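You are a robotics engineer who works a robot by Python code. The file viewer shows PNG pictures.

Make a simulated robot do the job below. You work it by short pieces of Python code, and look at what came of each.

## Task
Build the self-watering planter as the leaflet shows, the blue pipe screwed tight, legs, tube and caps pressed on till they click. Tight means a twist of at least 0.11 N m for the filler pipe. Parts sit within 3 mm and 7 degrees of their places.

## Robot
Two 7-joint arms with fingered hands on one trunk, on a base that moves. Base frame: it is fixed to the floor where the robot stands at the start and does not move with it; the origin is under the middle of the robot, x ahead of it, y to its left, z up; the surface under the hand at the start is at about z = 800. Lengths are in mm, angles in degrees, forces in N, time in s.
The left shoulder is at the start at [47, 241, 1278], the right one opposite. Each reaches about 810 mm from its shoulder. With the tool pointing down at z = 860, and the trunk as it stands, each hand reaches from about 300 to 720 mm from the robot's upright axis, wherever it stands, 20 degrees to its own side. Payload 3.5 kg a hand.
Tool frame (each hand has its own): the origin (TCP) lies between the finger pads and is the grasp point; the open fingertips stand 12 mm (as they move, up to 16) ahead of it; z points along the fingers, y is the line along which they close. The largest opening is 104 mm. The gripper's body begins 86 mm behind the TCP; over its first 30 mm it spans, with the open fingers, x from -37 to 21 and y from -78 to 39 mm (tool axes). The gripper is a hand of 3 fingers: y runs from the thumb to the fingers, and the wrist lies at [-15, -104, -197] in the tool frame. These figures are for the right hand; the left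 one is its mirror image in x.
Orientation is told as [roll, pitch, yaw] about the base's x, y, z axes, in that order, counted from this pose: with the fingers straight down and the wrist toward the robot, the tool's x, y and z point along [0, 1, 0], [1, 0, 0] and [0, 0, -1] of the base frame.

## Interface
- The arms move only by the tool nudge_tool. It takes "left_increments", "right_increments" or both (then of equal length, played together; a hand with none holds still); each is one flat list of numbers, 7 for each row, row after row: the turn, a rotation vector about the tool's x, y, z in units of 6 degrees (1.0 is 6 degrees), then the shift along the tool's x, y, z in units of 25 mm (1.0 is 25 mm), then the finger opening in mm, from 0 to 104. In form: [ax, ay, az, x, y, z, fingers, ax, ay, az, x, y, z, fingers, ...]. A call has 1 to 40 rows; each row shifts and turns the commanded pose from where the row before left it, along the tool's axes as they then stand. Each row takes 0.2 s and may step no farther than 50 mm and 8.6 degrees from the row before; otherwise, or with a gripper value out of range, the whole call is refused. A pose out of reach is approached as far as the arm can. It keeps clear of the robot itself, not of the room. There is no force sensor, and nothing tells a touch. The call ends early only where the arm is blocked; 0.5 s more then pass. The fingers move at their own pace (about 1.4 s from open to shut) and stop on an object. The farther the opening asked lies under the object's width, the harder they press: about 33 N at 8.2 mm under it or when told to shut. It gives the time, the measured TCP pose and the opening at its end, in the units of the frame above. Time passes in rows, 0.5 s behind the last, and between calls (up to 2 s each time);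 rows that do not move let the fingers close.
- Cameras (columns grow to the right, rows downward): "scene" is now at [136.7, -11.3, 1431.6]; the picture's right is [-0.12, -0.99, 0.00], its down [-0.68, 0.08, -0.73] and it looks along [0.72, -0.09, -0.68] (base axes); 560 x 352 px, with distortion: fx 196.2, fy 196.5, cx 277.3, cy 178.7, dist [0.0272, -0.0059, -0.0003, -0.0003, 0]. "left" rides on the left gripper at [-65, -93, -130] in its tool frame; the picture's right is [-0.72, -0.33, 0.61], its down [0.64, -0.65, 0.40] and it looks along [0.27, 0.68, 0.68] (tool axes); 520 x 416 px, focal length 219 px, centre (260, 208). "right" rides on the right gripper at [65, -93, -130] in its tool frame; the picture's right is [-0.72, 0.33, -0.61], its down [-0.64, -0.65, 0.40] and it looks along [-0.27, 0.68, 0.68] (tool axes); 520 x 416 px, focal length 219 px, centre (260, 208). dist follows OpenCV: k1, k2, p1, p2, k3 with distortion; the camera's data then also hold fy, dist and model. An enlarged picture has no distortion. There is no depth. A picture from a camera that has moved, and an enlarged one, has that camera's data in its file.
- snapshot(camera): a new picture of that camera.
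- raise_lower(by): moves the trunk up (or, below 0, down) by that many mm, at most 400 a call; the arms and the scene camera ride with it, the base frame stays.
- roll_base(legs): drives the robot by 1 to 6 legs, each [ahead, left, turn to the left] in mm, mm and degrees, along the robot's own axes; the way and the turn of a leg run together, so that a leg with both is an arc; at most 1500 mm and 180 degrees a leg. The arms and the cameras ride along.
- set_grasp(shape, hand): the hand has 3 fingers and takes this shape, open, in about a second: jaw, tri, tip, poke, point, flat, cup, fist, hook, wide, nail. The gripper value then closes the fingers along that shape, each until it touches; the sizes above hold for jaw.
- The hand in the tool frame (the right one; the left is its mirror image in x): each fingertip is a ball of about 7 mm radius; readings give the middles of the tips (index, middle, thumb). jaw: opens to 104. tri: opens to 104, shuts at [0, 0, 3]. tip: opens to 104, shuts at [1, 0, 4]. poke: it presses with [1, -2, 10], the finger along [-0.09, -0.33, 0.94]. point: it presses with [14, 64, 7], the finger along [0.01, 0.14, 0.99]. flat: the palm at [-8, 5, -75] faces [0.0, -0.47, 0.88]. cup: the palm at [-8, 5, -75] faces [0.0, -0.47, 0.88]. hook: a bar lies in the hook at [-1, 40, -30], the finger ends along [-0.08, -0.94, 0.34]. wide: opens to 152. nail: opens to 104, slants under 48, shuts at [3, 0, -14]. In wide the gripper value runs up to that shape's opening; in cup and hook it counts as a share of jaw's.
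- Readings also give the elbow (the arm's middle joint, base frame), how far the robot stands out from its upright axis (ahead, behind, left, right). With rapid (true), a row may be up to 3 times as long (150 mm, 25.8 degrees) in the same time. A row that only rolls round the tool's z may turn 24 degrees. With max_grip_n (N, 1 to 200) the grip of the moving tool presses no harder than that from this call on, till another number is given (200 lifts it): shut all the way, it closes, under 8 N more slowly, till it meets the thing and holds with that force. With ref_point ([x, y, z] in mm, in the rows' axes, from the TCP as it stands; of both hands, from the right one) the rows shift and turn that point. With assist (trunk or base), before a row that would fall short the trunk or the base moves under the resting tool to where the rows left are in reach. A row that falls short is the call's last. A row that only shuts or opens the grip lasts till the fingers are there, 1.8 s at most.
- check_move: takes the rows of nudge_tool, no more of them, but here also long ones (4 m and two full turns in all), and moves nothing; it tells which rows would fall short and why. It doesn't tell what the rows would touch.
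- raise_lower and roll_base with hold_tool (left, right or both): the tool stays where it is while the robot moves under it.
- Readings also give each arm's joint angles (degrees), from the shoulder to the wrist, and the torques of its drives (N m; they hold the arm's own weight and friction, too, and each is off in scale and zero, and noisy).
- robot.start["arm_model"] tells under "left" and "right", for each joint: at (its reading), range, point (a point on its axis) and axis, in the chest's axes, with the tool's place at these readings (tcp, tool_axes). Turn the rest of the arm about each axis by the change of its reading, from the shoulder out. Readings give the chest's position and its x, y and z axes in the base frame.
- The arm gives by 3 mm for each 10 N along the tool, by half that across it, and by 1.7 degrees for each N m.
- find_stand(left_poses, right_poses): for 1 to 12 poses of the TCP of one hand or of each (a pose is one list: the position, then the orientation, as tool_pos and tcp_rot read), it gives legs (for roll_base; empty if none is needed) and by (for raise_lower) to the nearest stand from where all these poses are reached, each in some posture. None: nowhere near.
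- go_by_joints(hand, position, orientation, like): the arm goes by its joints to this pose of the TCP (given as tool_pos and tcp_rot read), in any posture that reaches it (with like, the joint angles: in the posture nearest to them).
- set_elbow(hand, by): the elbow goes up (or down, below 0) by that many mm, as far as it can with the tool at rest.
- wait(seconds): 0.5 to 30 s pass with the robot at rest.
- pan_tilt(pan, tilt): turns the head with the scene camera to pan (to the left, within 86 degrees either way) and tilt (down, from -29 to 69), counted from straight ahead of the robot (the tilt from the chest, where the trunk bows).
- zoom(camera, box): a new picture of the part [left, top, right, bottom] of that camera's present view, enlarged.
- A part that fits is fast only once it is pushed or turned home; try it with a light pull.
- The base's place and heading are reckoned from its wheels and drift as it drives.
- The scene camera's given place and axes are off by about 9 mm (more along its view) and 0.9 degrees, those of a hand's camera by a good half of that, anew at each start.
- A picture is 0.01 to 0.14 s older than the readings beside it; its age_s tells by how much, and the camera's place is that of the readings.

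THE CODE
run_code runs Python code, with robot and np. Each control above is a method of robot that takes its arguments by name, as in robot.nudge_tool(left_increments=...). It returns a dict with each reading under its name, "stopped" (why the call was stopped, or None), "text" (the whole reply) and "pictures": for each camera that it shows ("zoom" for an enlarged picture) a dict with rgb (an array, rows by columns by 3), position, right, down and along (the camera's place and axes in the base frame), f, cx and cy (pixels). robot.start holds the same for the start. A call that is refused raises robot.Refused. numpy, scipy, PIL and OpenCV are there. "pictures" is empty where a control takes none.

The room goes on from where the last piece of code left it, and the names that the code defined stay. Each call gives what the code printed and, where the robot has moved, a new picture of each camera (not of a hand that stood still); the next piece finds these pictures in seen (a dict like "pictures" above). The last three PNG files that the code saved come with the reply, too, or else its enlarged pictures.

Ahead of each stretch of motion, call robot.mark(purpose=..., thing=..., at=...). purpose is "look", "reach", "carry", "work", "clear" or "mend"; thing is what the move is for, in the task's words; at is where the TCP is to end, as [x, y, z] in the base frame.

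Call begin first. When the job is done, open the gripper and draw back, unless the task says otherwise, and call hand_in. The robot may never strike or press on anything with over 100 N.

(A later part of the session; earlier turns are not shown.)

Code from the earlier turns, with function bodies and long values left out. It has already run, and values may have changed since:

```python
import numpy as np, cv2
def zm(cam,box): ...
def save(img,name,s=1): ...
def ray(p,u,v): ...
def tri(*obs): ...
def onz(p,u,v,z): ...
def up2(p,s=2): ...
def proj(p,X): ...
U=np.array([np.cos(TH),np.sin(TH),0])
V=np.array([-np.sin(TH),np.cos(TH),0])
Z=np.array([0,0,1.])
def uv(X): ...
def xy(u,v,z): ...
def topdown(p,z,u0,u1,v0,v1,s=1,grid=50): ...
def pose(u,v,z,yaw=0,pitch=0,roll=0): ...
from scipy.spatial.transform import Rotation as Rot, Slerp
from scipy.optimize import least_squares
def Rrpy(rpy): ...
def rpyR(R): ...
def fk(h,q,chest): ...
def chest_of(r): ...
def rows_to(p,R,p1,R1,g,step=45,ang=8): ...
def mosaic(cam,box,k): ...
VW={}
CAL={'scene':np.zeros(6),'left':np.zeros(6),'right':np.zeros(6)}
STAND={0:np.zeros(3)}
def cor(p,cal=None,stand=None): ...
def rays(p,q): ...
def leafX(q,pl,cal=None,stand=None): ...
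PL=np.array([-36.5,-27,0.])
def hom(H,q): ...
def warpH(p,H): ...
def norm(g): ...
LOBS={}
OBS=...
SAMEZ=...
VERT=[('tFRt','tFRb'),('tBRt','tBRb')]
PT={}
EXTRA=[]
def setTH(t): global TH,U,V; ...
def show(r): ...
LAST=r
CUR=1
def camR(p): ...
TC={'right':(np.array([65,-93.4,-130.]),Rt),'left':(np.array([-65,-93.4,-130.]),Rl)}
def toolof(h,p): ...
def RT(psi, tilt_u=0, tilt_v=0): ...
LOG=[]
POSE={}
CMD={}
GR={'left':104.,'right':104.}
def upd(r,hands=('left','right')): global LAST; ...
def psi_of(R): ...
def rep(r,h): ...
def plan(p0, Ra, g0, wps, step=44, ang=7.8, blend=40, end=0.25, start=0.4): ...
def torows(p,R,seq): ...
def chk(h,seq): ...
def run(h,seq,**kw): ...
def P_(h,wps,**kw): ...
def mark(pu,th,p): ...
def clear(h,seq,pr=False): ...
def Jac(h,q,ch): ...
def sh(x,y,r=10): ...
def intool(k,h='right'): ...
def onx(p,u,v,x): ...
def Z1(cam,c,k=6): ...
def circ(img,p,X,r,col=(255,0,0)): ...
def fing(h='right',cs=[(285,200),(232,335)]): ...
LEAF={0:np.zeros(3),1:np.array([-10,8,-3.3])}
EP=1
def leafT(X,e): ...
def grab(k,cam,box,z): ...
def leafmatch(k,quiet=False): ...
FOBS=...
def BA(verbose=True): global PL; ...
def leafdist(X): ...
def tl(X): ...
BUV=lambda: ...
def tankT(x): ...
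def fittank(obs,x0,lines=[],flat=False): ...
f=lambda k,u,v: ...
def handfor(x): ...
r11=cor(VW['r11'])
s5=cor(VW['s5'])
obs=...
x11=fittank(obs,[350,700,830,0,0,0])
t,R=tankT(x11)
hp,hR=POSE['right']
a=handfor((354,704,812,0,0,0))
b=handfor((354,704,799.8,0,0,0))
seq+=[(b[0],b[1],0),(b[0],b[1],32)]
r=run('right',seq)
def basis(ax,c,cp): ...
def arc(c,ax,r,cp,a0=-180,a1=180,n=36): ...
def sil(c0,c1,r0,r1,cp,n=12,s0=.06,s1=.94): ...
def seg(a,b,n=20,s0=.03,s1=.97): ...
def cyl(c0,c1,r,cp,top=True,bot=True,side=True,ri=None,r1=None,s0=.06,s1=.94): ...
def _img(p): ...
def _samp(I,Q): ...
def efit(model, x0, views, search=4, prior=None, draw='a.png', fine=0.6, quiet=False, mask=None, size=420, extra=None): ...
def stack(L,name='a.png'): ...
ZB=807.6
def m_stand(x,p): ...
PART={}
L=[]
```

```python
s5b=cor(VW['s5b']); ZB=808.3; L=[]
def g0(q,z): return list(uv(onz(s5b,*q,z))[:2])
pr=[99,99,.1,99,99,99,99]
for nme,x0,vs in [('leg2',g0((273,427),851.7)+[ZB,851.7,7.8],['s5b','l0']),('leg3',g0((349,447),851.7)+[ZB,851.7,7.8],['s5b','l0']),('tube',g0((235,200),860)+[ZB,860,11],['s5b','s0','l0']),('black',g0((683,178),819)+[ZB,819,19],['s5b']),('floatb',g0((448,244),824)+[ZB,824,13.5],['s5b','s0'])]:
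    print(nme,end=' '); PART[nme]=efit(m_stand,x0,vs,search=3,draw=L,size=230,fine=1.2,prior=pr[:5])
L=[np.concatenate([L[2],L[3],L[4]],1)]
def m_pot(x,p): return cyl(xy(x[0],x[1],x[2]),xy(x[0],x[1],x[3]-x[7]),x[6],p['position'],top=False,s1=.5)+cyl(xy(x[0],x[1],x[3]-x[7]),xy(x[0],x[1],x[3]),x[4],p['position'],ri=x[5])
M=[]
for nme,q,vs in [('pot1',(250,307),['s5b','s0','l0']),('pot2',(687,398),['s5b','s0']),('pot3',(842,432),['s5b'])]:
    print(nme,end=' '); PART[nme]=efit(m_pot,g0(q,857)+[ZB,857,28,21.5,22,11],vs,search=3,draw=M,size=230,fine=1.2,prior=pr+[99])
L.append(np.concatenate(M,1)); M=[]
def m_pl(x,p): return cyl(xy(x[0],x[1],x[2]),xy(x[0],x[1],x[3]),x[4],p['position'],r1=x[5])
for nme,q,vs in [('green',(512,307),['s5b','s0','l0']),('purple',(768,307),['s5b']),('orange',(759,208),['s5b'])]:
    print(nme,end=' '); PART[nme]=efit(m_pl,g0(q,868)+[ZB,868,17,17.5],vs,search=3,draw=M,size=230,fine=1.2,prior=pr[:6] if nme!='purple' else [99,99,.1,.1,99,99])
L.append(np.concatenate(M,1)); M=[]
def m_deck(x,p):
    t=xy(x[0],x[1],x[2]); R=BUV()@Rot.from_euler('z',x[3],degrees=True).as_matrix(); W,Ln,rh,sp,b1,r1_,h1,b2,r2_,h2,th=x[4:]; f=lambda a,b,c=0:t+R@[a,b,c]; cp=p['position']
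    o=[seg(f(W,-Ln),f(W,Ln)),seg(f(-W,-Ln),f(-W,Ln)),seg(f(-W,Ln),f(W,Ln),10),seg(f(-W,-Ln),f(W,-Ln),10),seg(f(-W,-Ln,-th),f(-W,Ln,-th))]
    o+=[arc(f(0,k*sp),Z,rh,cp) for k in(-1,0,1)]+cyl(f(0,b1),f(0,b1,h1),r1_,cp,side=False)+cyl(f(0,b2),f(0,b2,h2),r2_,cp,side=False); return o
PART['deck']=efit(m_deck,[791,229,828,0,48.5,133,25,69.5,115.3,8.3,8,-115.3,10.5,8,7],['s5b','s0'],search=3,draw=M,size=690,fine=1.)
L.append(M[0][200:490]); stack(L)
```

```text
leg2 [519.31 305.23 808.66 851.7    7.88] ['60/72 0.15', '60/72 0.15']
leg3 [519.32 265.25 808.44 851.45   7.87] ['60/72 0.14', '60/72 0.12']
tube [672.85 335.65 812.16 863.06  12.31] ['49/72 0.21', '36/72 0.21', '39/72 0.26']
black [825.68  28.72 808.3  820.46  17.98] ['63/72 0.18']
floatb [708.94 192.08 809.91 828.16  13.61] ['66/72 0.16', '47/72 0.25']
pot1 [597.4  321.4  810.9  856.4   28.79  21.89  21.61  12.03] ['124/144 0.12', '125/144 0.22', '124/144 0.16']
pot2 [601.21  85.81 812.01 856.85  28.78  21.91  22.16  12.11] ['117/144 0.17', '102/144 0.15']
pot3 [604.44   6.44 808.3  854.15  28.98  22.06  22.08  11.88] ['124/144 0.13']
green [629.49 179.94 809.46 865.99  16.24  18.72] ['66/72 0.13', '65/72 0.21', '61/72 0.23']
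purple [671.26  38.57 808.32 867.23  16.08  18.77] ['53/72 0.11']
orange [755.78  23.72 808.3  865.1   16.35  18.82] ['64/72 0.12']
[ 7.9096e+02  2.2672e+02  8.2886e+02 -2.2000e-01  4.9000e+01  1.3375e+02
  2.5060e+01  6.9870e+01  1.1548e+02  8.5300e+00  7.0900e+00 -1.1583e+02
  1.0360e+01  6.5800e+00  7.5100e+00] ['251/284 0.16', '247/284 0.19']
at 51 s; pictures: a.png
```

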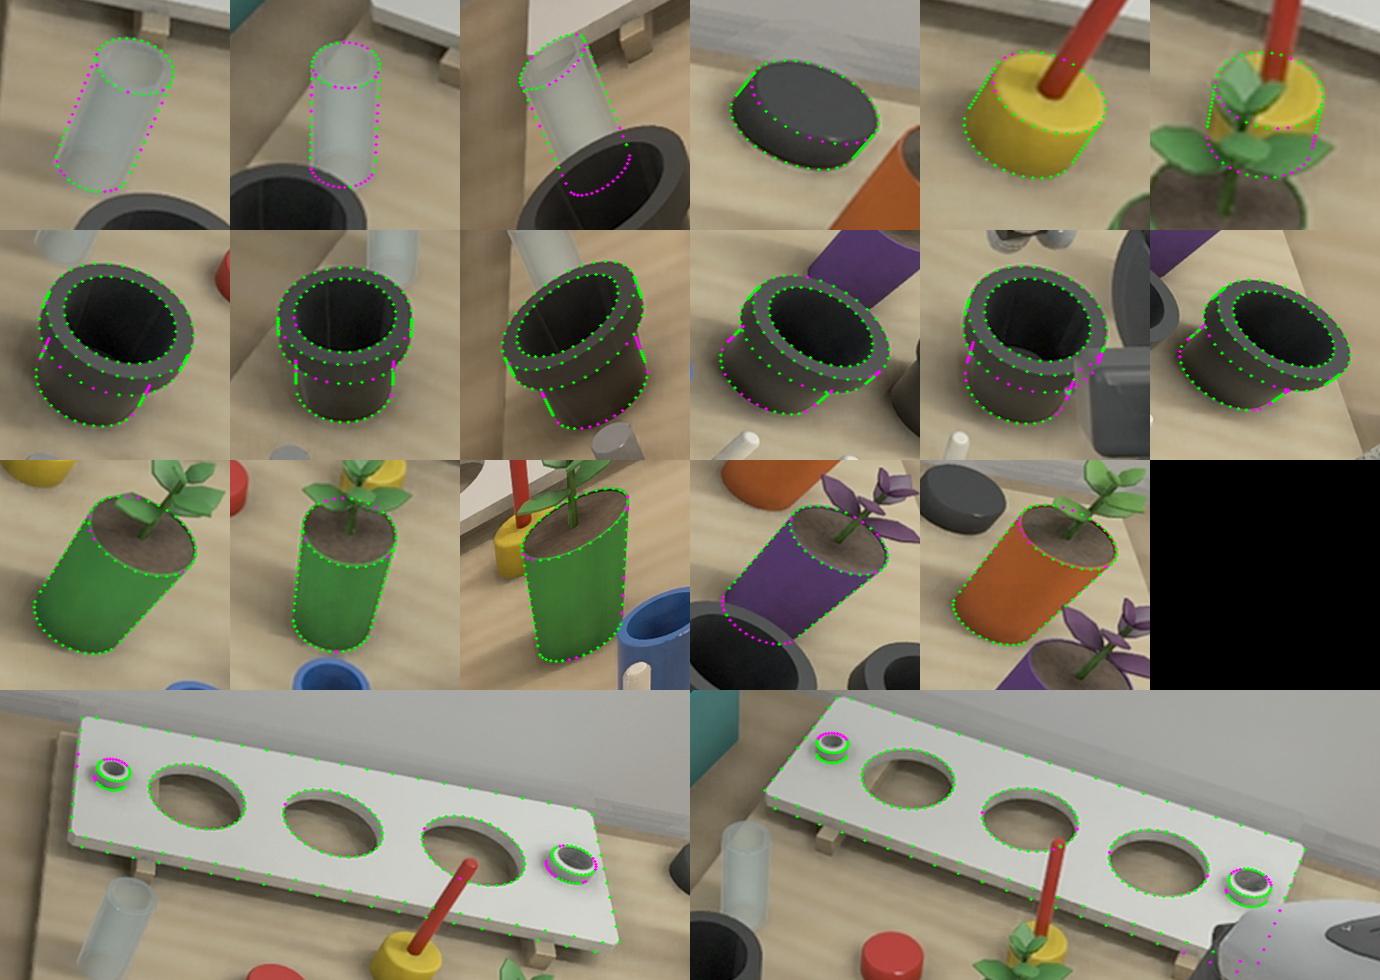

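```python
ZB=808.0
p=CMD['right'][0]; lp=PART['leg1']
seq=P_('right',[(p+xy(-4,-8,55),None,32),(xy(425,520,905),RT(45,8,4),32),(xy(455,390,905),RT(60),32),(xy(lp[0],lp[1],890),RT(60),32)],blend=[20,60,50]); clear('right',seq); c=chk('right',seq)
assert 'every row' in c['text']
mark('reach','leg',xy(lp[0],lp[1],851))
r=run('right',seq)
r=robot.set_grasp(shape='tip',hand='right'); print(r['right_width'],r['right_fingertips']); GR['right']=104.; upd(r,('right',))
def ZA(cam,X,k=6,name=None):
    # zoom centred on a 3D point
    if cam=='scene': b=dict(SCN)
    else:
        t,R=POSE[cam]; Rc=R@TC[cam][1]; b=dict(position=t+R@TC[cam][0],right=Rc[:,0],down=Rc[:,1],along=Rc[:,2],f=218.9,cx=260.,cy=208.)
    b['cam']=cam; b['stand']=CUR; p=Z1(cam,proj(cor(b),X),k); p['ep']=EP
    if name: VW[name]=p
    return cor(p)
SCN=robot.snapshot(camera='scene')['pictures']['scene']
a=ZA('right',xy(lp[0],lp[1],830),3,'rL1'); grab('s6','scene',[165,190,290,280],6); save(a['rgb'],'a.png'); save(VW['s6']['rgb'],'b.png'); save(robot.snapshot(camera='right')['pictures']['right']['rgb'],'c.png')
```

```text
min leaflet dist finger,thumb,knuckle,cam,wrist [ 42  80  35 191 200]
16 rows: every row is in reach
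right t 54.7 stopped None uvz [520.  345.4 889.1] rd [521.6 345.6 891. ] cmd-meas [ 0.1 -0.1  0.9] [ 0.1   0.01 -0.08] psi 60.1 w 32.8 elbow [ 444.1   80.5 1307.6] q [-9.7, 101.0, -39.6, 122.0, -5.5, -16.1, 91.4] chest z 1279.5
98.8 [[-0.6, 58.2, 3.8], [-8.4, -4.4, -42.9], [-0.4, -58.4, 2.4]]
at 56 s; pictures: scene, right, a.png, b.png, c.png
```

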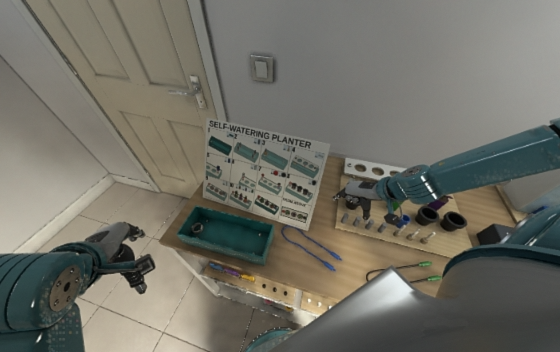

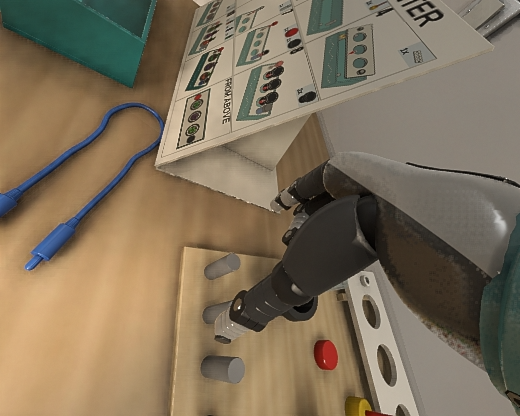

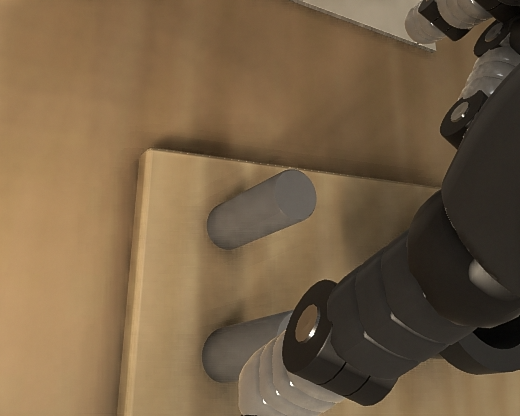

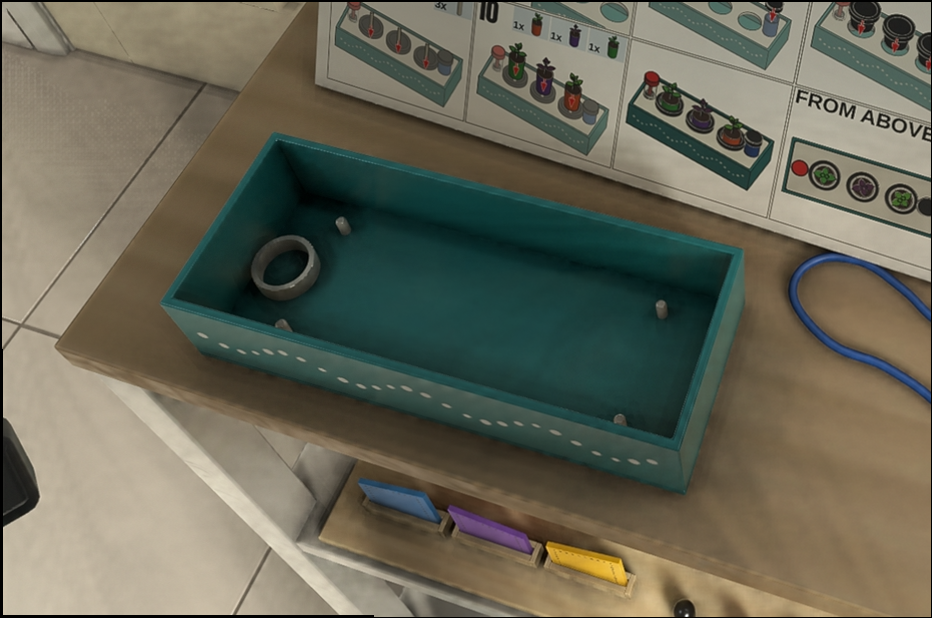

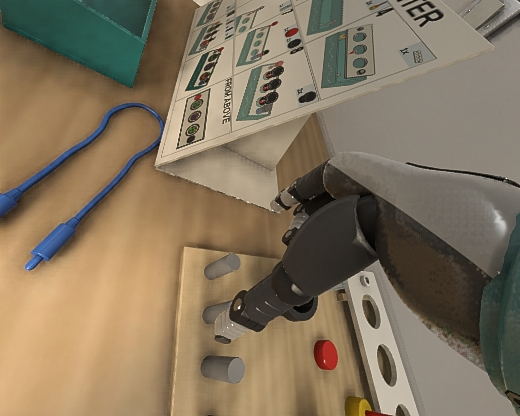

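```python
grab('r13','right',[150,0,500,180],2); leafmatch('r13'); leafmatch('s6')
grab('r13b','right',[0,0,260,416],2.2)
L=[]
x=efit(m_stand,[lp[0],lp[1],808,852,8],['rL1'],draw=L,prior=[99,99,.1,99,99]); 
sL=ZA('scene',xy(lp[0],lp[1],830),6,'sL1'); x=efit(m_stand,[lp[0],lp[1],808,852,8],['rL1','sL1'],draw=L)
TP=dict(W=54.3,Ln=139.,H=61.,wall=4.6,pu=33.3,pv=98.7,ph=14.,pr=2.6,rv=116.,ro=17.5,ri=15.,rh=14.)
def tankcurves(t,R,T,p,parts='rpg'):
    f=lambda a,b,c:t+R@[a,b,c]; cp=p['position']; o=[]
    if 'r' in parts:
        for W,Ln in [(T['W'],T['Ln']),(T['W']-T['wall'],T['Ln']-T['wall'])]:
            H=T['H']; o+=[seg(f(W,-Ln,H),f(W,Ln,H),30),seg(f(-W,-Ln,H),f(-W,Ln,H),30),seg(f(-W,Ln,H),f(W,Ln,H),15),seg(f(-W,-Ln,H),f(W,-Ln,H),15)]
    if 'b' in parts: o+=[seg(f(-T['W'],-T['Ln'],0),f(-T['W'],T['Ln'],0),25),seg(f(-T['W'],-T['Ln'],0),f(T['W'],-T['Ln'],0),12)]
    if 'p' in parts:
        for a in(1,-1):
            for b in(1,-1):
                c0,c1=f(a*T['pu'],b*T['pv'],4),f(a*T['pu'],b*T['pv'],T['ph']); o+=sil(c0,c1,T['pr'],T['pr'],cp,5,.1,.85)+[arc(c0,R[:,2],T['pr'],cp,-60,60,4)]
    if 'g' in parts: o+=cyl(f(0,T['rv'],4),f(0,T['rv'],T['rh']),T['ro'],cp,ri=T['ri'],side=False)
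    return o
def tankpose(x): return xy(x[0],x[1],x[2]),BUV()@Rot.from_euler('z',x[3],degrees=True).as_matrix()
keys=list(TP)
def m_tankfull(x,p): return tankcurves(*tankpose(x),dict(zip(keys,x[4:])),p,'rpgb')
s6=cor(VW['s6']); c=[onz(s6,*q,861.4) for q in [(274,133),(744,249),(679,449),(161,305)]]; print([uv(k) for k in c])
x0=[*uv(np.mean(c,0))[:2],800.4,np.degrees(np.arctan2(-(c[0]-c[1])@U,(c[0]-c[1])@V))]+list(TP.values())
x=efit(m_tankfull,x0,['s6'],search=2,draw=L,size=800,prior=[99,99,.1,99]+[99]*12,fine=.8); print(dict(zip(keys,x[4:].round(2)))); TANK=x[:4].copy()
stack([np.concatenate(L[:2],1),L[2][170:630]])
```

```text
r13 leaflet pts 153 rms 0.06
s6 leaflet pts 84 rms 0.09
[520.17 344.36 808.   850.5    7.95] ['59/72 0.12']
[520.87 344.68 806.78 849.49   7.98] ['60/72 0.13', '59/72 0.13']
[array([405.5, 842.6, 861.4]), array([411.3, 564.4, 861.4]), array([303. , 563. , 861.4]), array([296.6, 840.1, 861.4])]
[354.45 703.39 800.4    1.01  54.8  139.81  59.95   4.73  33.47  98.4
 938.7    2.92 116.7   17.59  14.49  10.74] ['286/353 0.18']
{'W': np.float64(54.8), 'Ln': np.float64(139.81), 'H': np.float64(59.95), 'wall': np.float64(4.73), 'pu': np.float64(33.47), 'pv': np.float64(98.4), 'ph': np.float64(938.7), 'pr': np.float64(2.92), 'rv': np.float64(116.7), 'ro': np.float64(17.59), 'ri': np.float64(14.49), 'rh': np.float64(10.74)}
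at 56 s; pictures: a.png
```

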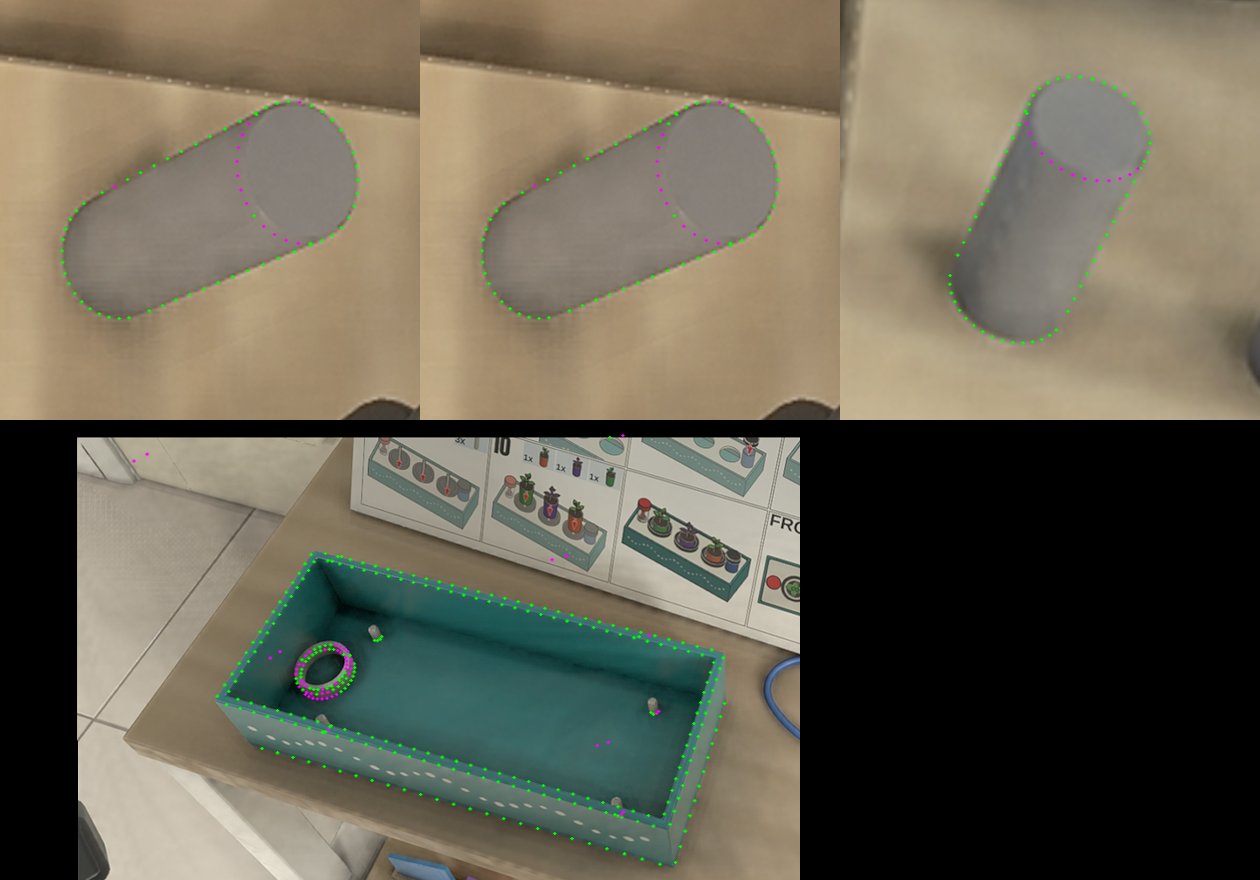

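```python
def single(name,model,x0,key,ptf,prior,**kw):
    x=efit(model,x0,[key],prior=prior,draw=None,quiet=True,**kw); q=proj(cor(VW[key]),ptf(x))
    OBS[name]=[o for o in OBS.get(name,[]) if o[0]!=key]+[(key,float(q[0]),float(q[1]))]; return x
top=lambda x:xy(x[0],x[1],x[3])
for n_,vs in dict(leg1=['s0','l0','r0','s5b','s2','rL1','sL1'],leg2=['s0','l0','r0','s5b','s2'],leg3=['s0','l0','r0','s5b','s2','r13b'],leg4=['s0','l0','r0','s5b'],pipe=['s0','l0','r0','s5b'],red=['s0','l0','r0','s5b']).items():
    OBS[n_]=[]
    for k in vs: single(n_,m_stand,PART[n_],k,top,[99,99,.1,3,3,3][:len(PART[n_])],search=2.5,fine=.7)
for n_,vs in dict(pot1=['s0','l0','r0','s5b','s2'],pot2=['s0','r0','s5b']).items():
    OBS[n_]=[]
    for k in vs: single(n_,m_pot,PART[n_],k,top,[99,99,3,.1,3,3,3,3],search=2.5,fine=.7)
for n_ in ['wick1','wick2','wick3','boardFL','boardFR']: pass
SAMEZ.append(['pot1','pot2'])
BA()
```

```text
l0 leaf mean [ 0.01 -0.  ] rms 0.11
r0 leaf mean [-0.26  0.24] rms 0.29
s1 leaf mean [-0.15 -0.01] rms 0.12
r1 leaf mean [0.03 0.12] rms 0.22
l1 leaf mean [0.13 0.17] rms 0.21
s2 leaf mean [-0.09 -0.09] rms 0.14
s4 leaf mean [0.03 0.18] rms 0.16
r11b leaf mean [-0.14 -0.03] rms 0.26
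s5 leaf mean [0.12 0.15] rms 0.15
r13 leaf mean [ 0.58 -0.27] rms 0.52
s6 leaf mean [0.01 0.1 ] rms 0.11
tip rf0 [-0.5 -2.3]; tip rf0 [-1.1 -1. ]; tip rf1 [-0.6 -1.3]; tip lf0 [-1.3 -0.1]; tip lf0 [-1.4 -1.2]; tip lf1 [-1.5 -1.7]; leg1 [521.  344.3 849.5] [0.3, 0.3, 0.7, 0.2, 0.4, 0.2, 0.3]
leg2 [520.8 304.2 849.4] [0.2, 0.2, 0.8, 0.1, 0.2]
leg3 [520.8 264.1 849.4] [0.4, 0.4, 0.8, 0.3, 0.3, 0.6]
leg4 [520.6 223.9 849.4] [0.4, 0.5, 0.9, 0.1]
wick1 [520.6 173.7 867.1] [0.7, 0.4, 1.1, 0.4]
wick2 [520.3 133.6 867. ] [0.7, 0.8, 0.8, 0.4]
pipe [563.7 158.4 851.1] [0.4, 0.6, 1.0, 0.2]
red [675.  252.2 819. ] [0.3, 0.3, 0.8, 0.3]
tFRt [702.9 417.3 860.1] [0.4, 0.3, 1.5]
tBRt [810.3 407.4 860. ] [0.3, 0.2, 1.0, 3.4, 2.0]
tFRb [703.1 416.9 798.9] [0.0, 0.6, 0.3, 0.7]
tBRb [810.4 407.1 799. ] [0.5, 0.8, 0.6]
boss1 [794.4 341.6 834. ] [0.4, 0.6, 0.8, 0.4]
lbase [669.  444.1 800.7] [1.2, 0.7, 0.3, 1.4]
boardFL [491.9 367.3 806.1] [0.5, 0.7]
boardFR [492.1 -50.7 806. ] [0.3, 0.4]
plugB1 [386.2 340.2 802.5] [0.6, 0.5, 0.5, 0.4]
plugB2 [348.9 355.4 802.6] [1.0, 0.4, 0.5, 0.7]
plugG1 [457.1  80.6 802.5] [0.6, 0.6]
plugG2 [420.7  63.3 802.5] [0.3, 0.3]
wick3 [520.3  93.9 867. ] [0.6, 0.8, 0.2]
floattop [710.7 190.2 891. ] [0.9, 0.3, 0.4]
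boss2 [791.5 110.2 835.1] [0.1, 0.1, 0.1]
tBLt [833.1 685.1 860.1] [1.7, 1.2]
pinBL0 [809.8 648.2 813.7] [0.8, 0.7]
pot1 [599.1 320.3 854.5] [0.2, 0.3, 0.7, 0.2, 0.1]
pot2 [603.1  83.7 854.6] [0.5, 1.1, 0.3]
scene [-1.85  4.82 -1.73 -0.01  0.4   0.42] +- [0.57 0.53 0.46 0.05 0.04 0.03]
left [ 1.99 -4.95  1.41  0.27  0.28 -0.  ] +- [0.41 0.44 0.42 0.07 0.04 0.04]
right [-3.66  4.33 -2.04  0.75  0.53  0.11] +- [0.27 0.23 0.44 0.03 0.05 0.02]
plane [-36.14 -29.91  12.46] stands {0: array([-3.95, -3.32, -0.04]), 1: array([0., 0., 0.])} leaf {0: array([0., 0., 0.]), 1: array([-4.94, 16.98, -3.22])}
at 56 s; pictures: none, as the robot has not moved
```

```python
p=robot.snapshot(camera='left')['pictures']['left']; print(VW['l1']['position'],VW['l1']['along'],p['position'],p['along'],LAST['left_tool_pos'],LAST['left_joint angles'])
for k in ['s1','s2','s4','s5','s6']: print(k,VW[k]['position'],VW[k]['along'])
A_=np.array([np.r_[l['rd'][0]-l['cam'][0],l['fk'][0]-l['cam'][0],np.degrees(Rot.from_matrix(l['rd'][1]@l['cam'][1].T).as_rotvec())] for l in LOG if l['h']=='right']); print(A_.mean(0).round(2),A_.std(0).round(2))
print('tool frame',np.array([l['cam'][1].T@(l['rd'][0]-l['cam'][0]) for l in LOG if l['h']=='right']).mean(0).round(2))
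for k in ['rL1','sL1','rf0','rf1','s1b']: print(k,VW[k]['f'],VW[k]['cx'],VW[k]['cy'])
for b in [[100,100,100+520/6,100+416/6],[100.4,100.3,100.4+520/6,100.3+416/6],[100,100,230,204]]:
    z=zm('right',b); print(b,z['f'],z['cx'],z['cy'],(260-b[0])*520/(b[2]-b[0]),(208-b[1])*416/(b[3]-b[1]))
```

```text
[ 524.1  443.8 1142.6] [ 0.6338  0.3722 -0.6781] [ 523.5  443.9 1141.9] [ 0.6346  0.3717 -0.6776] [607.1, 522.0, 1012.6] [19.1, 7.5, -26.4, 138.7, -3.8, -115.4, 25.5]
s1 [ 373.1  305.3 1424.2] [ 0.6339 -0.2181 -0.742 ]
s2 [ 373.2  305.4 1423.6] [ 0.6338 -0.2182 -0.742 ]
s4 [ 373.3  305.  1423.6] [ 0.6338 -0.218  -0.7421]
s5 [ 373.9  305.4 1424. ] [ 0.6333 -0.2183 -0.7425]
s6 [ 373.3  305.3 1423.2] [ 0.6338 -0.2182 -0.7421]
[ 0.86 -0.14  0.41  0.91 -0.45  0.53 -0.05 -0.04 -0.06] [0.92 0.79 1.19 1.17 0.77 0.98 0.08 0.09 0.06]
tool frame [ 0.16  0.71 -0.25]
rL1 656.5 374.7 33.6
sL1 1184.0 -123.7 -62.6
rf0 1312.1 140.1 226.0
rf1 1312.1 427.8 -451.4
s1b 1981.4 -923.8 136.6
[100, 100, 186.66666666666669, 169.33333333333331] 1312.9 959.6 647.9 959.9999999999998 648.0000000000002
[100.4, 100.3, 187.06666666666666, 169.63333333333333] 1312.9 957.2 646.1 957.6000000000001 646.2000000000002
[100, 100, 230, 204] 875.6 640.0 432.0 640.0 432.0
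at 56 s; pictures: 314_zoom.png, 315_zoom.png, 316_zoom.png
```

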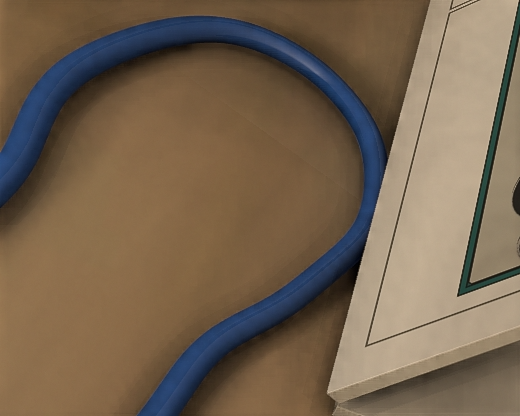

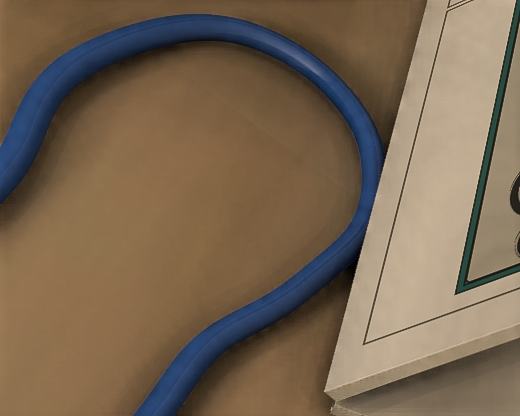

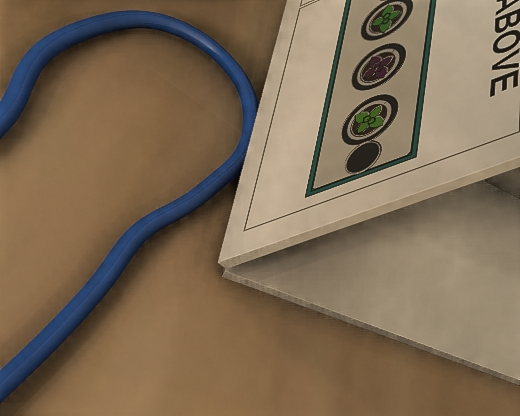

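```python
DV={}
def pkey(p): return (p['cam'],)+tuple(np.round(p['position'],1))
def cor(p,cal=None,stand=None,dv=None):
    cal=CAL if cal is None else cal; stand=STAND if stand is None else stand; dv=DV if dv is None else dv
    c=cal[p['cam']]+dv.get(pkey(p),0)
    if '_R' not in p: p['_R']=camR(p)
    R=p['_R']; o=p['position']+R@c[:3]; R=R@cv2.Rodrigues(np.radians(c[3:]))[0]
    s=stand[p['stand']]; Rs=cv2.Rodrigues(np.array([0,0,np.radians(s[2])]))[0]
    o=Rs@o+np.array([s[0],s[1],0]); R=Rs@R
    q=dict(p); q.update(position=o,right=R[:,0],down=R[:,1],along=R[:,2]); return q
def BA(verbose=True):
    global PL
    names=list(OBS); st=[s for s in STAND if s!=CUR]; ep=[e for e in LEAF if e!=0]
    for n in names:
        if n not in PT: PT[n]=tri(*[(cor(VW[k]),u,v) for k,u,v in OBS[n]])[0]
    used=sorted(set(LOBS)|{k for n in names for k,_,_ in OBS[n]}|{'s0'}); pk=sorted({pkey(VW[k]) for k in used})
    x0=np.concatenate([CAL['scene'],CAL['left'],CAL['right'],PL]+[STAND[s] for s in st]+[LEAF[e] for e in ep]+[DV.get(k,np.zeros(6)) for k in pk]+[PT[n] for n in names])
    def unp(x):
        cal={'scene':x[:6],'left':x[6:12],'right':x[12:18]}; sd={CUR:np.zeros(3)}; lf={0:np.zeros(3)}; dv={}; o=21
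        for s in st: sd[s]=x[o:o+3]; o+=3
        for e in ep: lf[e]=x[o:o+3]; o+=3
        for k in pk: dv[k]=x[o:o+6]; o+=6
        return cal,x[18:21],sd,lf,dv,{n:x[o+3*i:o+3*i+3] for i,n in enumerate(names)}
    FX=[(lambda t:t[0]+t[1]@np.array(X))(toolof(h,VW[k])) for h,k,X,u,v in FOBS]
    def res(x,rep=False):
        cal,pl,sd,lf,dv,pt=unp(x); C={k:cor(VW[k],cal,sd,dv) for k in used}; r=[]
        r+=[cal['scene']/[6,6,9,.6,.6,.6],cal['left']/[3.5,3.5,5,.45,.45,.45],cal['right']/[3.5,3.5,5,.45,.45,.45]]+[sd[s]/[30,30,2] for s in st]+[lf[e]/100 for e in ep]+[dv[k]/[.5,.5,.5,.05,.05,.05] for k in pk]
        s=C['s0']; a_,b_=np.radians(pl[:2]); nn=np.array([np.cos(b_)*np.cos(a_),np.cos(b_)*np.sin(a_),np.sin(b_)])
        for k,(a,b) in LOBS.items():
            dd=rays(s,a); X=leafT(s['position']+((pl[2]-nn@s['position'])/(dd@nn))[:,None]*dd,lf[VW[k]['ep']]); p=C[k]; e=(proj(p,X)-b)*(((X-p['position'])@p['along'])/p['f'])[:,None]
            r.append(e.ravel()/0.1*np.sqrt(6/len(a)))
            if rep: print(k,np.sqrt((e**2).mean()).round(2),dv[pkey(VW[k])].round(2),end='; ')
        for (h,k,_,u,v),X in zip(FOBS,FX):
            p=cor(VW[k],cal,sd,{}); e=(proj(p,X)-[u,v])*((X-p['position'])@p['along'])/p['f']; r.append(e/.6)
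            if rep: print('tip',k,e.round(1),end='; ')
        for n in names:
            es=[]
            for k,u,v in OBS[n]:
                p=C[k]; e=(proj(p,pt[n])-[u,v])*((pt[n]-p['position'])@p['along'])/p['f']; r.append(e/(0.6 if isinstance(u,int) else .2)); es.append(round(float(np.linalg.norm(e)),1))
            if rep and not isinstance(OBS[n][0][1],int): print(n,uv(pt[n]),es)
        for g in SAMEZ: z=np.array([pt[n][2] for n in g]); r.append((z-z.mean())/.3)
        for a,b in VERT: r.append((pt[a]-pt[b])[:2]/.3)
        for f in EXTRA: r.append(f(cal,sd,pt))
        return np.concatenate(r)
    s=least_squares(res,x0,loss='soft_l1',f_scale=2,x_scale='jac',max_nfev=25)
    cal,pl,sd,lf,dv,pt=unp(s.x); CAL.update(cal); STAND.update(sd); PT.update(pt); LEAF.update(lf); DV.update(dv); PL=pl
    cov=np.sqrt(np.diag(np.linalg.inv(s.jac.T@s.jac)))
    if verbose: res(s.x,True)
    for i,k in enumerate(['scene','left','right']): print(k,CAL[k].round(2),'+-',cov[6*i:6*i+6].round(2))
    print('table z',PT['tFRb'][2].round(1),'leaf',LEAF[EP].round(2))
BA()
def intool(k,h='right'):
    p=VW[k] if isinstance(k,str) else k; t,R=toolof(h,p); c=cor(p,stand={p['stand']:np.zeros(3)},dv={}); q=dict(c)
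    q.update(position=R.T@(c['position']-t),right=R.T@c['right'],down=R.T@c['down'],along=R.T@c['along']); return q
x=efit(m_stand,[*uv(PT['leg1'])[:2],807,849.5,8],['rL1','sL1'],draw=None)
x=efit(m_stand,[*uv(PT['leg1'])[:2],807,849.5,8],[cor(VW['rL1'],dv={})],draw=None,prior=[99,99,99,99,.01])
ims=[]
for j,c in enumerate([(280,203),(232,330)]):
    k='rg%d'%j; VW[k]=Z1('right',c); t=intool(k); img=VW[k]['rgb'].copy()
    for X in LAST['right_fingertips']: circ(img,t,X,7)
    ims.append(img)
save(np.concatenate(ims,1),'a.png')
```

```text
l0 0.04 [ 0.38 -0.37  0.28  0.02 -0.02  0.  ]; r0 0.04 [-0.93 -0.01 -0.13  0.02 -0.02 -0.02]; s1 0.04 [-0.15  0.05 -0.12 -0.01  0.    0.  ]; r1 0.04 [ 0.28  0.09  0.18 -0.01  0.01 -0.02]; l1 0.08 [ 0.04  0.29 -0.56 -0.02  0.03 -0.  ]; s2 0.09 [ 0.07 -0.23  0.01 -0.02 -0.01 -0.  ]; s4 0.04 [ 0.04  0.07 -0.16  0.   -0.01  0.  ]; r11b 0.04 [-0.59  0.13  0.23 -0.   -0.01  0.01]; s5 0.04 [ 0.06  0.14  0.1   0.01 -0.   -0.  ]; r13 0.04 [ 0.91 -0.37 -0.37  0.01  0.02  0.05]; s6 0.06 [-0.17 -0.08  0.07  0.    0.   -0.01]; tip rf0 [ 0.1 -0.7]; tip rf0 [-0.5  0.5]; tip rf1 [0.3 0.3]; tip lf0 [-0.1  0.8]; tip lf0 [-0.2 -0.2]; tip lf1 [-0.2 -0.5]; leg1 [520.4 346.1 851.2] [0.3, 0.1, 0.1, 0.0, 0.3, 0.2, 0.1]
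leg2 [520.2 306.1 851.1] [0.1, 0.1, 0.1, 0.0, 0.1]
leg3 [520.1 266.2 851. ] [0.2, 0.0, 0.1, 0.0, 0.1, 0.1]
leg4 [519.9 226.1 851.1] [0.2, 0.0, 0.0, 0.2]
pipe [562.8 161.  852.8] [0.1, 0.1, 0.1, 0.1]
red [674.  254.4 820.4] [0.1, 0.1, 0.2, 0.2]
pot1 [598.4 322.3 855.8] [0.1, 0.1, 0.1, 0.1, 0.0]
pot2 [602.2  86.4 855.9] [0.1, 0.1, 0.0]
scene [-2.83  2.27 -0.68 -0.16  0.38  0.43] +- [0.75 0.77 0.79 0.07 0.06 0.06]
left [ 0.76 -6.33  1.75  0.14  0.29 -0.01] +- [0.4  0.48 0.73 0.08 0.07 0.07]
right [-4.64  2.51 -1.98  0.68  0.63  0.24] +- [0.36 0.37 0.68 0.06 0.06 0.07]
table z 799.9 leaf [-4.56 17.02 -3.25]
[520.62 346.09 808.19 850.76   7.95] ['61/72 0.13', '59/72 0.13']
[520.62 346.12 806.31 849.06   8.  ] ['60/72 0.14']
at 56 s; pictures: a.png
```

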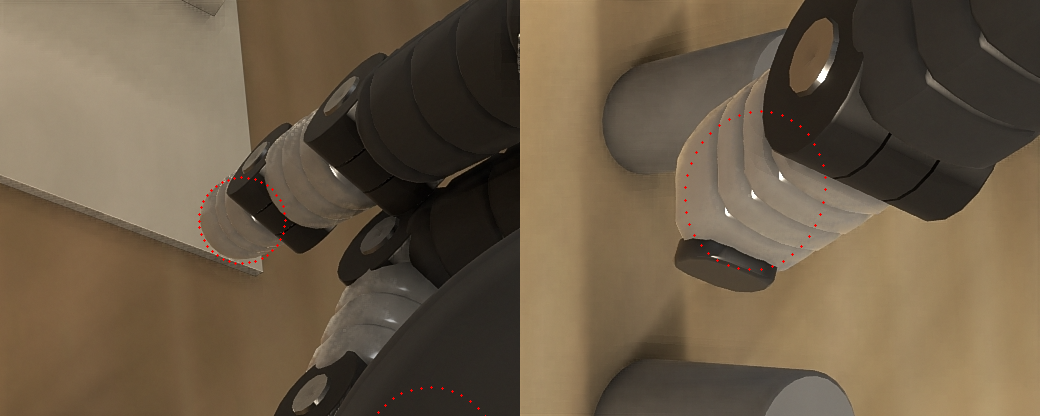

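```python
def true_pose(h,view=None):
    p,R=POSE[h]
    if view is not None and pkey(VW[view]) in DV: p=p+camR(VW[view])@DV[pkey(VW[view])][:3]
    return p,R
ZB=808.; LEGH=42.8
tp=true_pose('right','rL1')[0]; off=CMD['right'][0]-tp; print(uv(tp),uv(off))
G=xy(520.5,346.1,850); R=CMD['right'][1]; off=off*0.6
seq=P_('right',[(G+off+20*Z,None,40),(G+off,None,28)],step=10,blend=0); seq=[(seq[0][0],R,60)]+seq[1:]
seq+=[(G+off,R,28),(G+off,R,0)]
mark('reach','leg',G)
r=run('right',seq,max_grip_n=10); print(r['right_fingertips'])
a=ZA('right',xy(520.5,346.1,832),4,'rL1g'); b=ZA('scene',xy(520.5,346.1,850),6,'sL1g')
stack([np.concatenate([a['rgb'][:350],b['rgb']],1)])
```

```text
[520.2 345.4 890.5] [-0.1 -0.1 -0.5]
right t 58.9 stopped None uvz [521.6 345.1 850.3] rd [523.4 346.3 850.9] cmd-meas [-1.2  0.9 -0.6] [0.03 0.09 0.07] psi 59.9 w 11.0 elbow [ 437.2   72.1 1263. ] q [-16.2, 91.5, -32.8, 115.9, 1.3, -16.2, 77.9] chest z 1279.5
[[1.4, 12.2, 3.9], [-9.4, -3.7, -50.1], [0.3, -13.1, 2.2]]
at 59 s; pictures: scene, right, a.png
```

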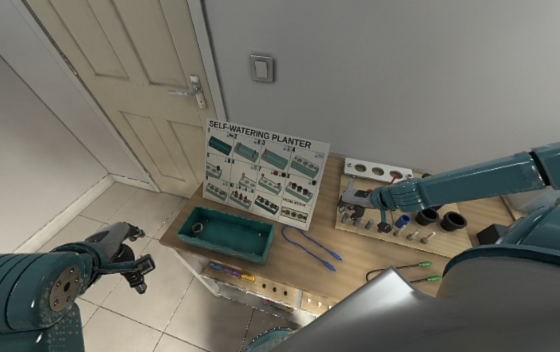

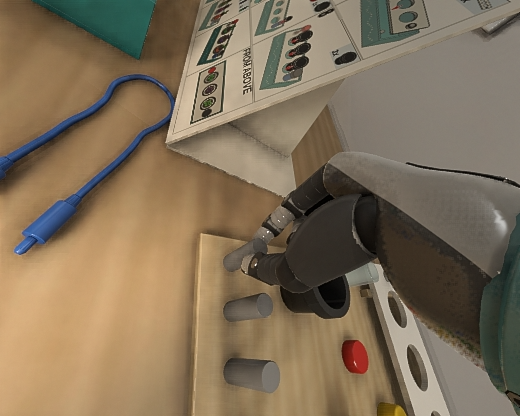

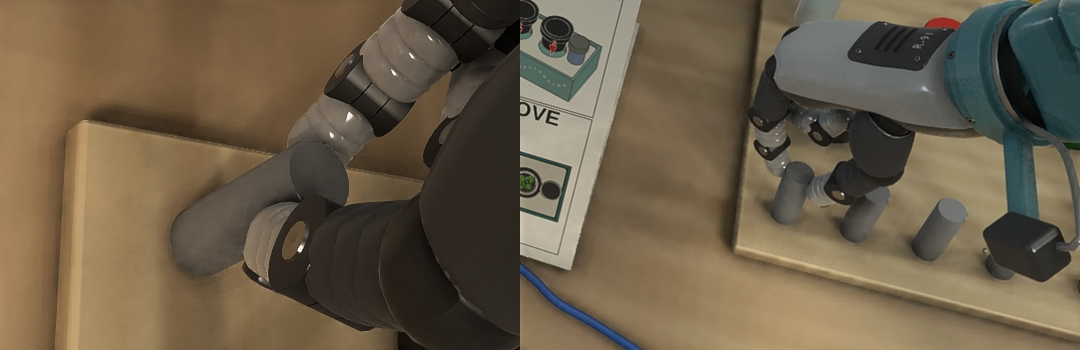

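```python
TP.update(W=55.,Ln=140.,H=60.,wall=5.,ph=15.,pr=3.,fl=5.,rh=15.,ri=14.5)
def pincurves(c0,ax,cp,T,base=True):
    c1=c0+ax*(T['ph']-T['fl']); o=sil(c0,c1,T['pr'],T['pr'],cp,6,.08,.8)
    if base: o.append(arc(c0,ax,T['pr'],cp,-70,70,6))
    o.append(arc(c1,ax,T['pr']-.8,cp,110,250,6)); return o
def tankcurves(t,R,T,p,parts='rpg'):
    f=lambda a,b,c:t+R@[a,b,c]; cp=p['position']; o=[]
    if 'r' in parts:
        for W,Ln in [(T['W'],T['Ln']),(T['W']-T['wall'],T['Ln']-T['wall'])]:
            H=T['H']; o+=[seg(f(W,-Ln,H),f(W,Ln,H),30),seg(f(-W,-Ln,H),f(-W,Ln,H),30),seg(f(-W,Ln,H),f(W,Ln,H),15),seg(f(-W,-Ln,H),f(W,-Ln,H),15)]
    if 'b' in parts: o+=[seg(f(-T['W'],-T['Ln'],0),f(-T['W'],T['Ln'],0),25),seg(f(-T['W'],-T['Ln'],0),f(T['W'],-T['Ln'],0),12)]
    if 'p' in parts:
        for a in(1,-1):
            for b in(1,-1): o+=pincurves(f(a*T['pu'],b*T['pv'],T['fl']),R[:,2],cp,T)
    if 'g' in parts: o+=cyl(f(0,T['rv'],T['fl']),f(0,T['rv'],T['rh']),T['ro'],cp,ri=T['ri'],side=False)
    return o
keys=list(TP); r12=cor(VW['r12']); L=[]
def m_tf2(x,p):
    q=dict(p)
    t,R=tankpose(x)
    if p['cam']=='right': t=t+x[-3:]
    return tankcurves(t,R,dict(zip(keys,x[4:-3])),p,'rpgb' if p['cam']=='scene' else 'rpg')
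x=efit(m_tf2,[354.5,705,800,1]+list(TP.values())+[0,0,0],['s6','r12'],search=2.5,draw=L,size=640,prior=[99,99,.05,99]+[3]*len(keys)+[.6]*3,fine=.6); print(dict(zip(keys,x[4:].round(2).tolist()))); TANK=x[:4].copy(); TP.update(zip(keys,x[4:-3]))
stack([L[0][100:540]])
```

```text
[3.5533e+02 7.0431e+02 8.0000e+02 1.0000e+00 5.4690e+01 1.3960e+02
 6.0360e+01 4.5700e+00 3.2870e+01 9.7820e+01 1.7720e+01 2.9500e+00
 1.1568e+02 1.7250e+01 1.4260e+01 1.7540e+01 5.8400e+00 9.7000e-01
 1.3000e-01 5.0000e-02] ['367/393 0.16', '244/356 0.16']
{'W': 54.69, 'Ln': 139.6, 'H': 60.36, 'wall': 4.57, 'pu': 32.87, 'pv': 97.82, 'ph': 17.72, 'pr': 2.95, 'rv': 115.68, 'ro': 17.25, 'ri': 14.26, 'rh': 17.54, 'fl': 5.84}
at 59 s; pictures: a.png
```

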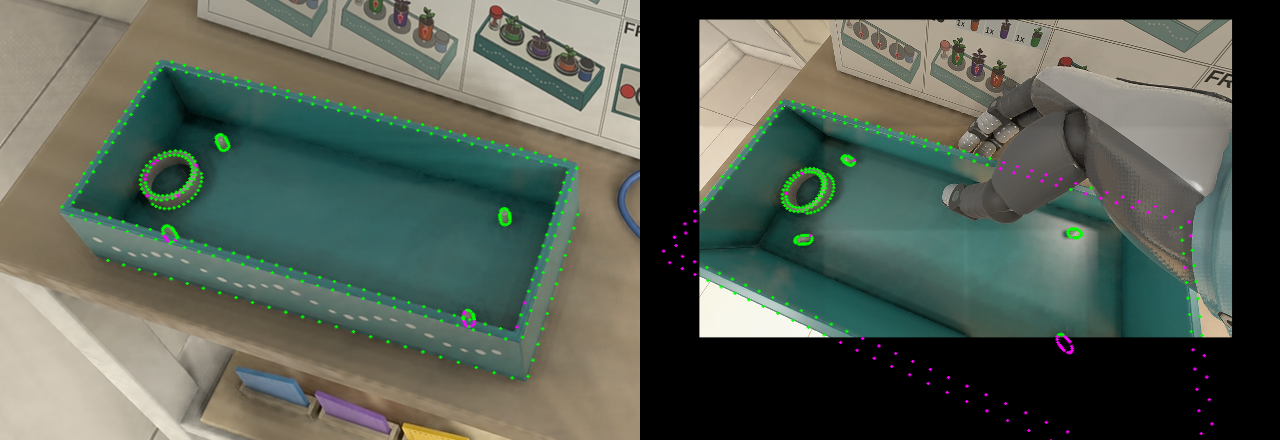

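```python
np.set_printoptions(suppress=True,linewidth=160)
def TT(a,b,z): t,R=tankpose(TANK); return t+R@[a,b,z]
def pin(a,b): return TT(a*TP['pu'],b*TP['pv'],TP['ph'])
def carry_to(dest,Rd,zc,g=0,via=(432,420),lift=25,step=42):
    p=CMD['right'][0]; a=p.copy(); a[2]=min(zc,p[2]+lift*2); d=dest.copy(); d[2]=zc
    return P_('right',[(a,None,g),(xy(via[0],via[1],zc),Rd,g),(d,Rd,g),(dest,Rd,g)],blend=[lift,70,18],step=step)
Rl_=RT(91); dest=pin(1,-1)+(16+42)*Z
seq=carry_to(dest,Rl_,922); clear('right',seq); c=chk('right',seq); assert 'every row' in c['text']
print([uv(s[0]).tolist() for s in seq])
mark('carry','leg',pin(1,-1)+30*Z)
r=run('right',seq); print(r['right_fingertips'])
X=pin(1,-1)+22*Z
a=ZA('right',X,5,'rh'); b=ZA('scene',X,6,'sh')
stack([np.concatenate([a['rgb'],np.pad(b['rgb'],((0,66),(0,0),(0,0)))],1)])
```

```text
min leaflet dist finger,thumb,knuckle,cam,wrist [ 65  80  50 200 176]
13 rows: every row is in reach
[[520.4, 346.0, 865.1], [516.7, 349.2, 893.0], [496.4, 366.1, 905.8], [476.0, 383.2, 910.9], [454.5, 405.2, 916.0], [434.2, 437.4, 920.1], [420.5, 473.3, 921.9], [411.6, 510.8, 922.0], [403.1, 548.3, 922.0], [394.7, 585.9, 922.0], [389.9, 607.0, 905.7], [389.9, 607.1, 885.3], [389.9, 607.1, 875.7]]
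right t 62.8 stopped None uvz [388.4 607.7 875.7] rd [390.2 607.8 875.2] cmd-meas [ 1.5 -0.6 -0. ] [-0.31  0.19 -0.22] psi 91.2 w 9.7 elbow [ 400.   222.7 1047.1] q [22.9, 37.3, -41.6, 113.3, 39.7, -62.3, 1.1] chest z 1280.0
[[0.6, 13.1, 5.5], [-9.1, -3.4, -56.8], [1.1, -12.7, 2.6]]
at 63 s; pictures: scene, right, a.png
```

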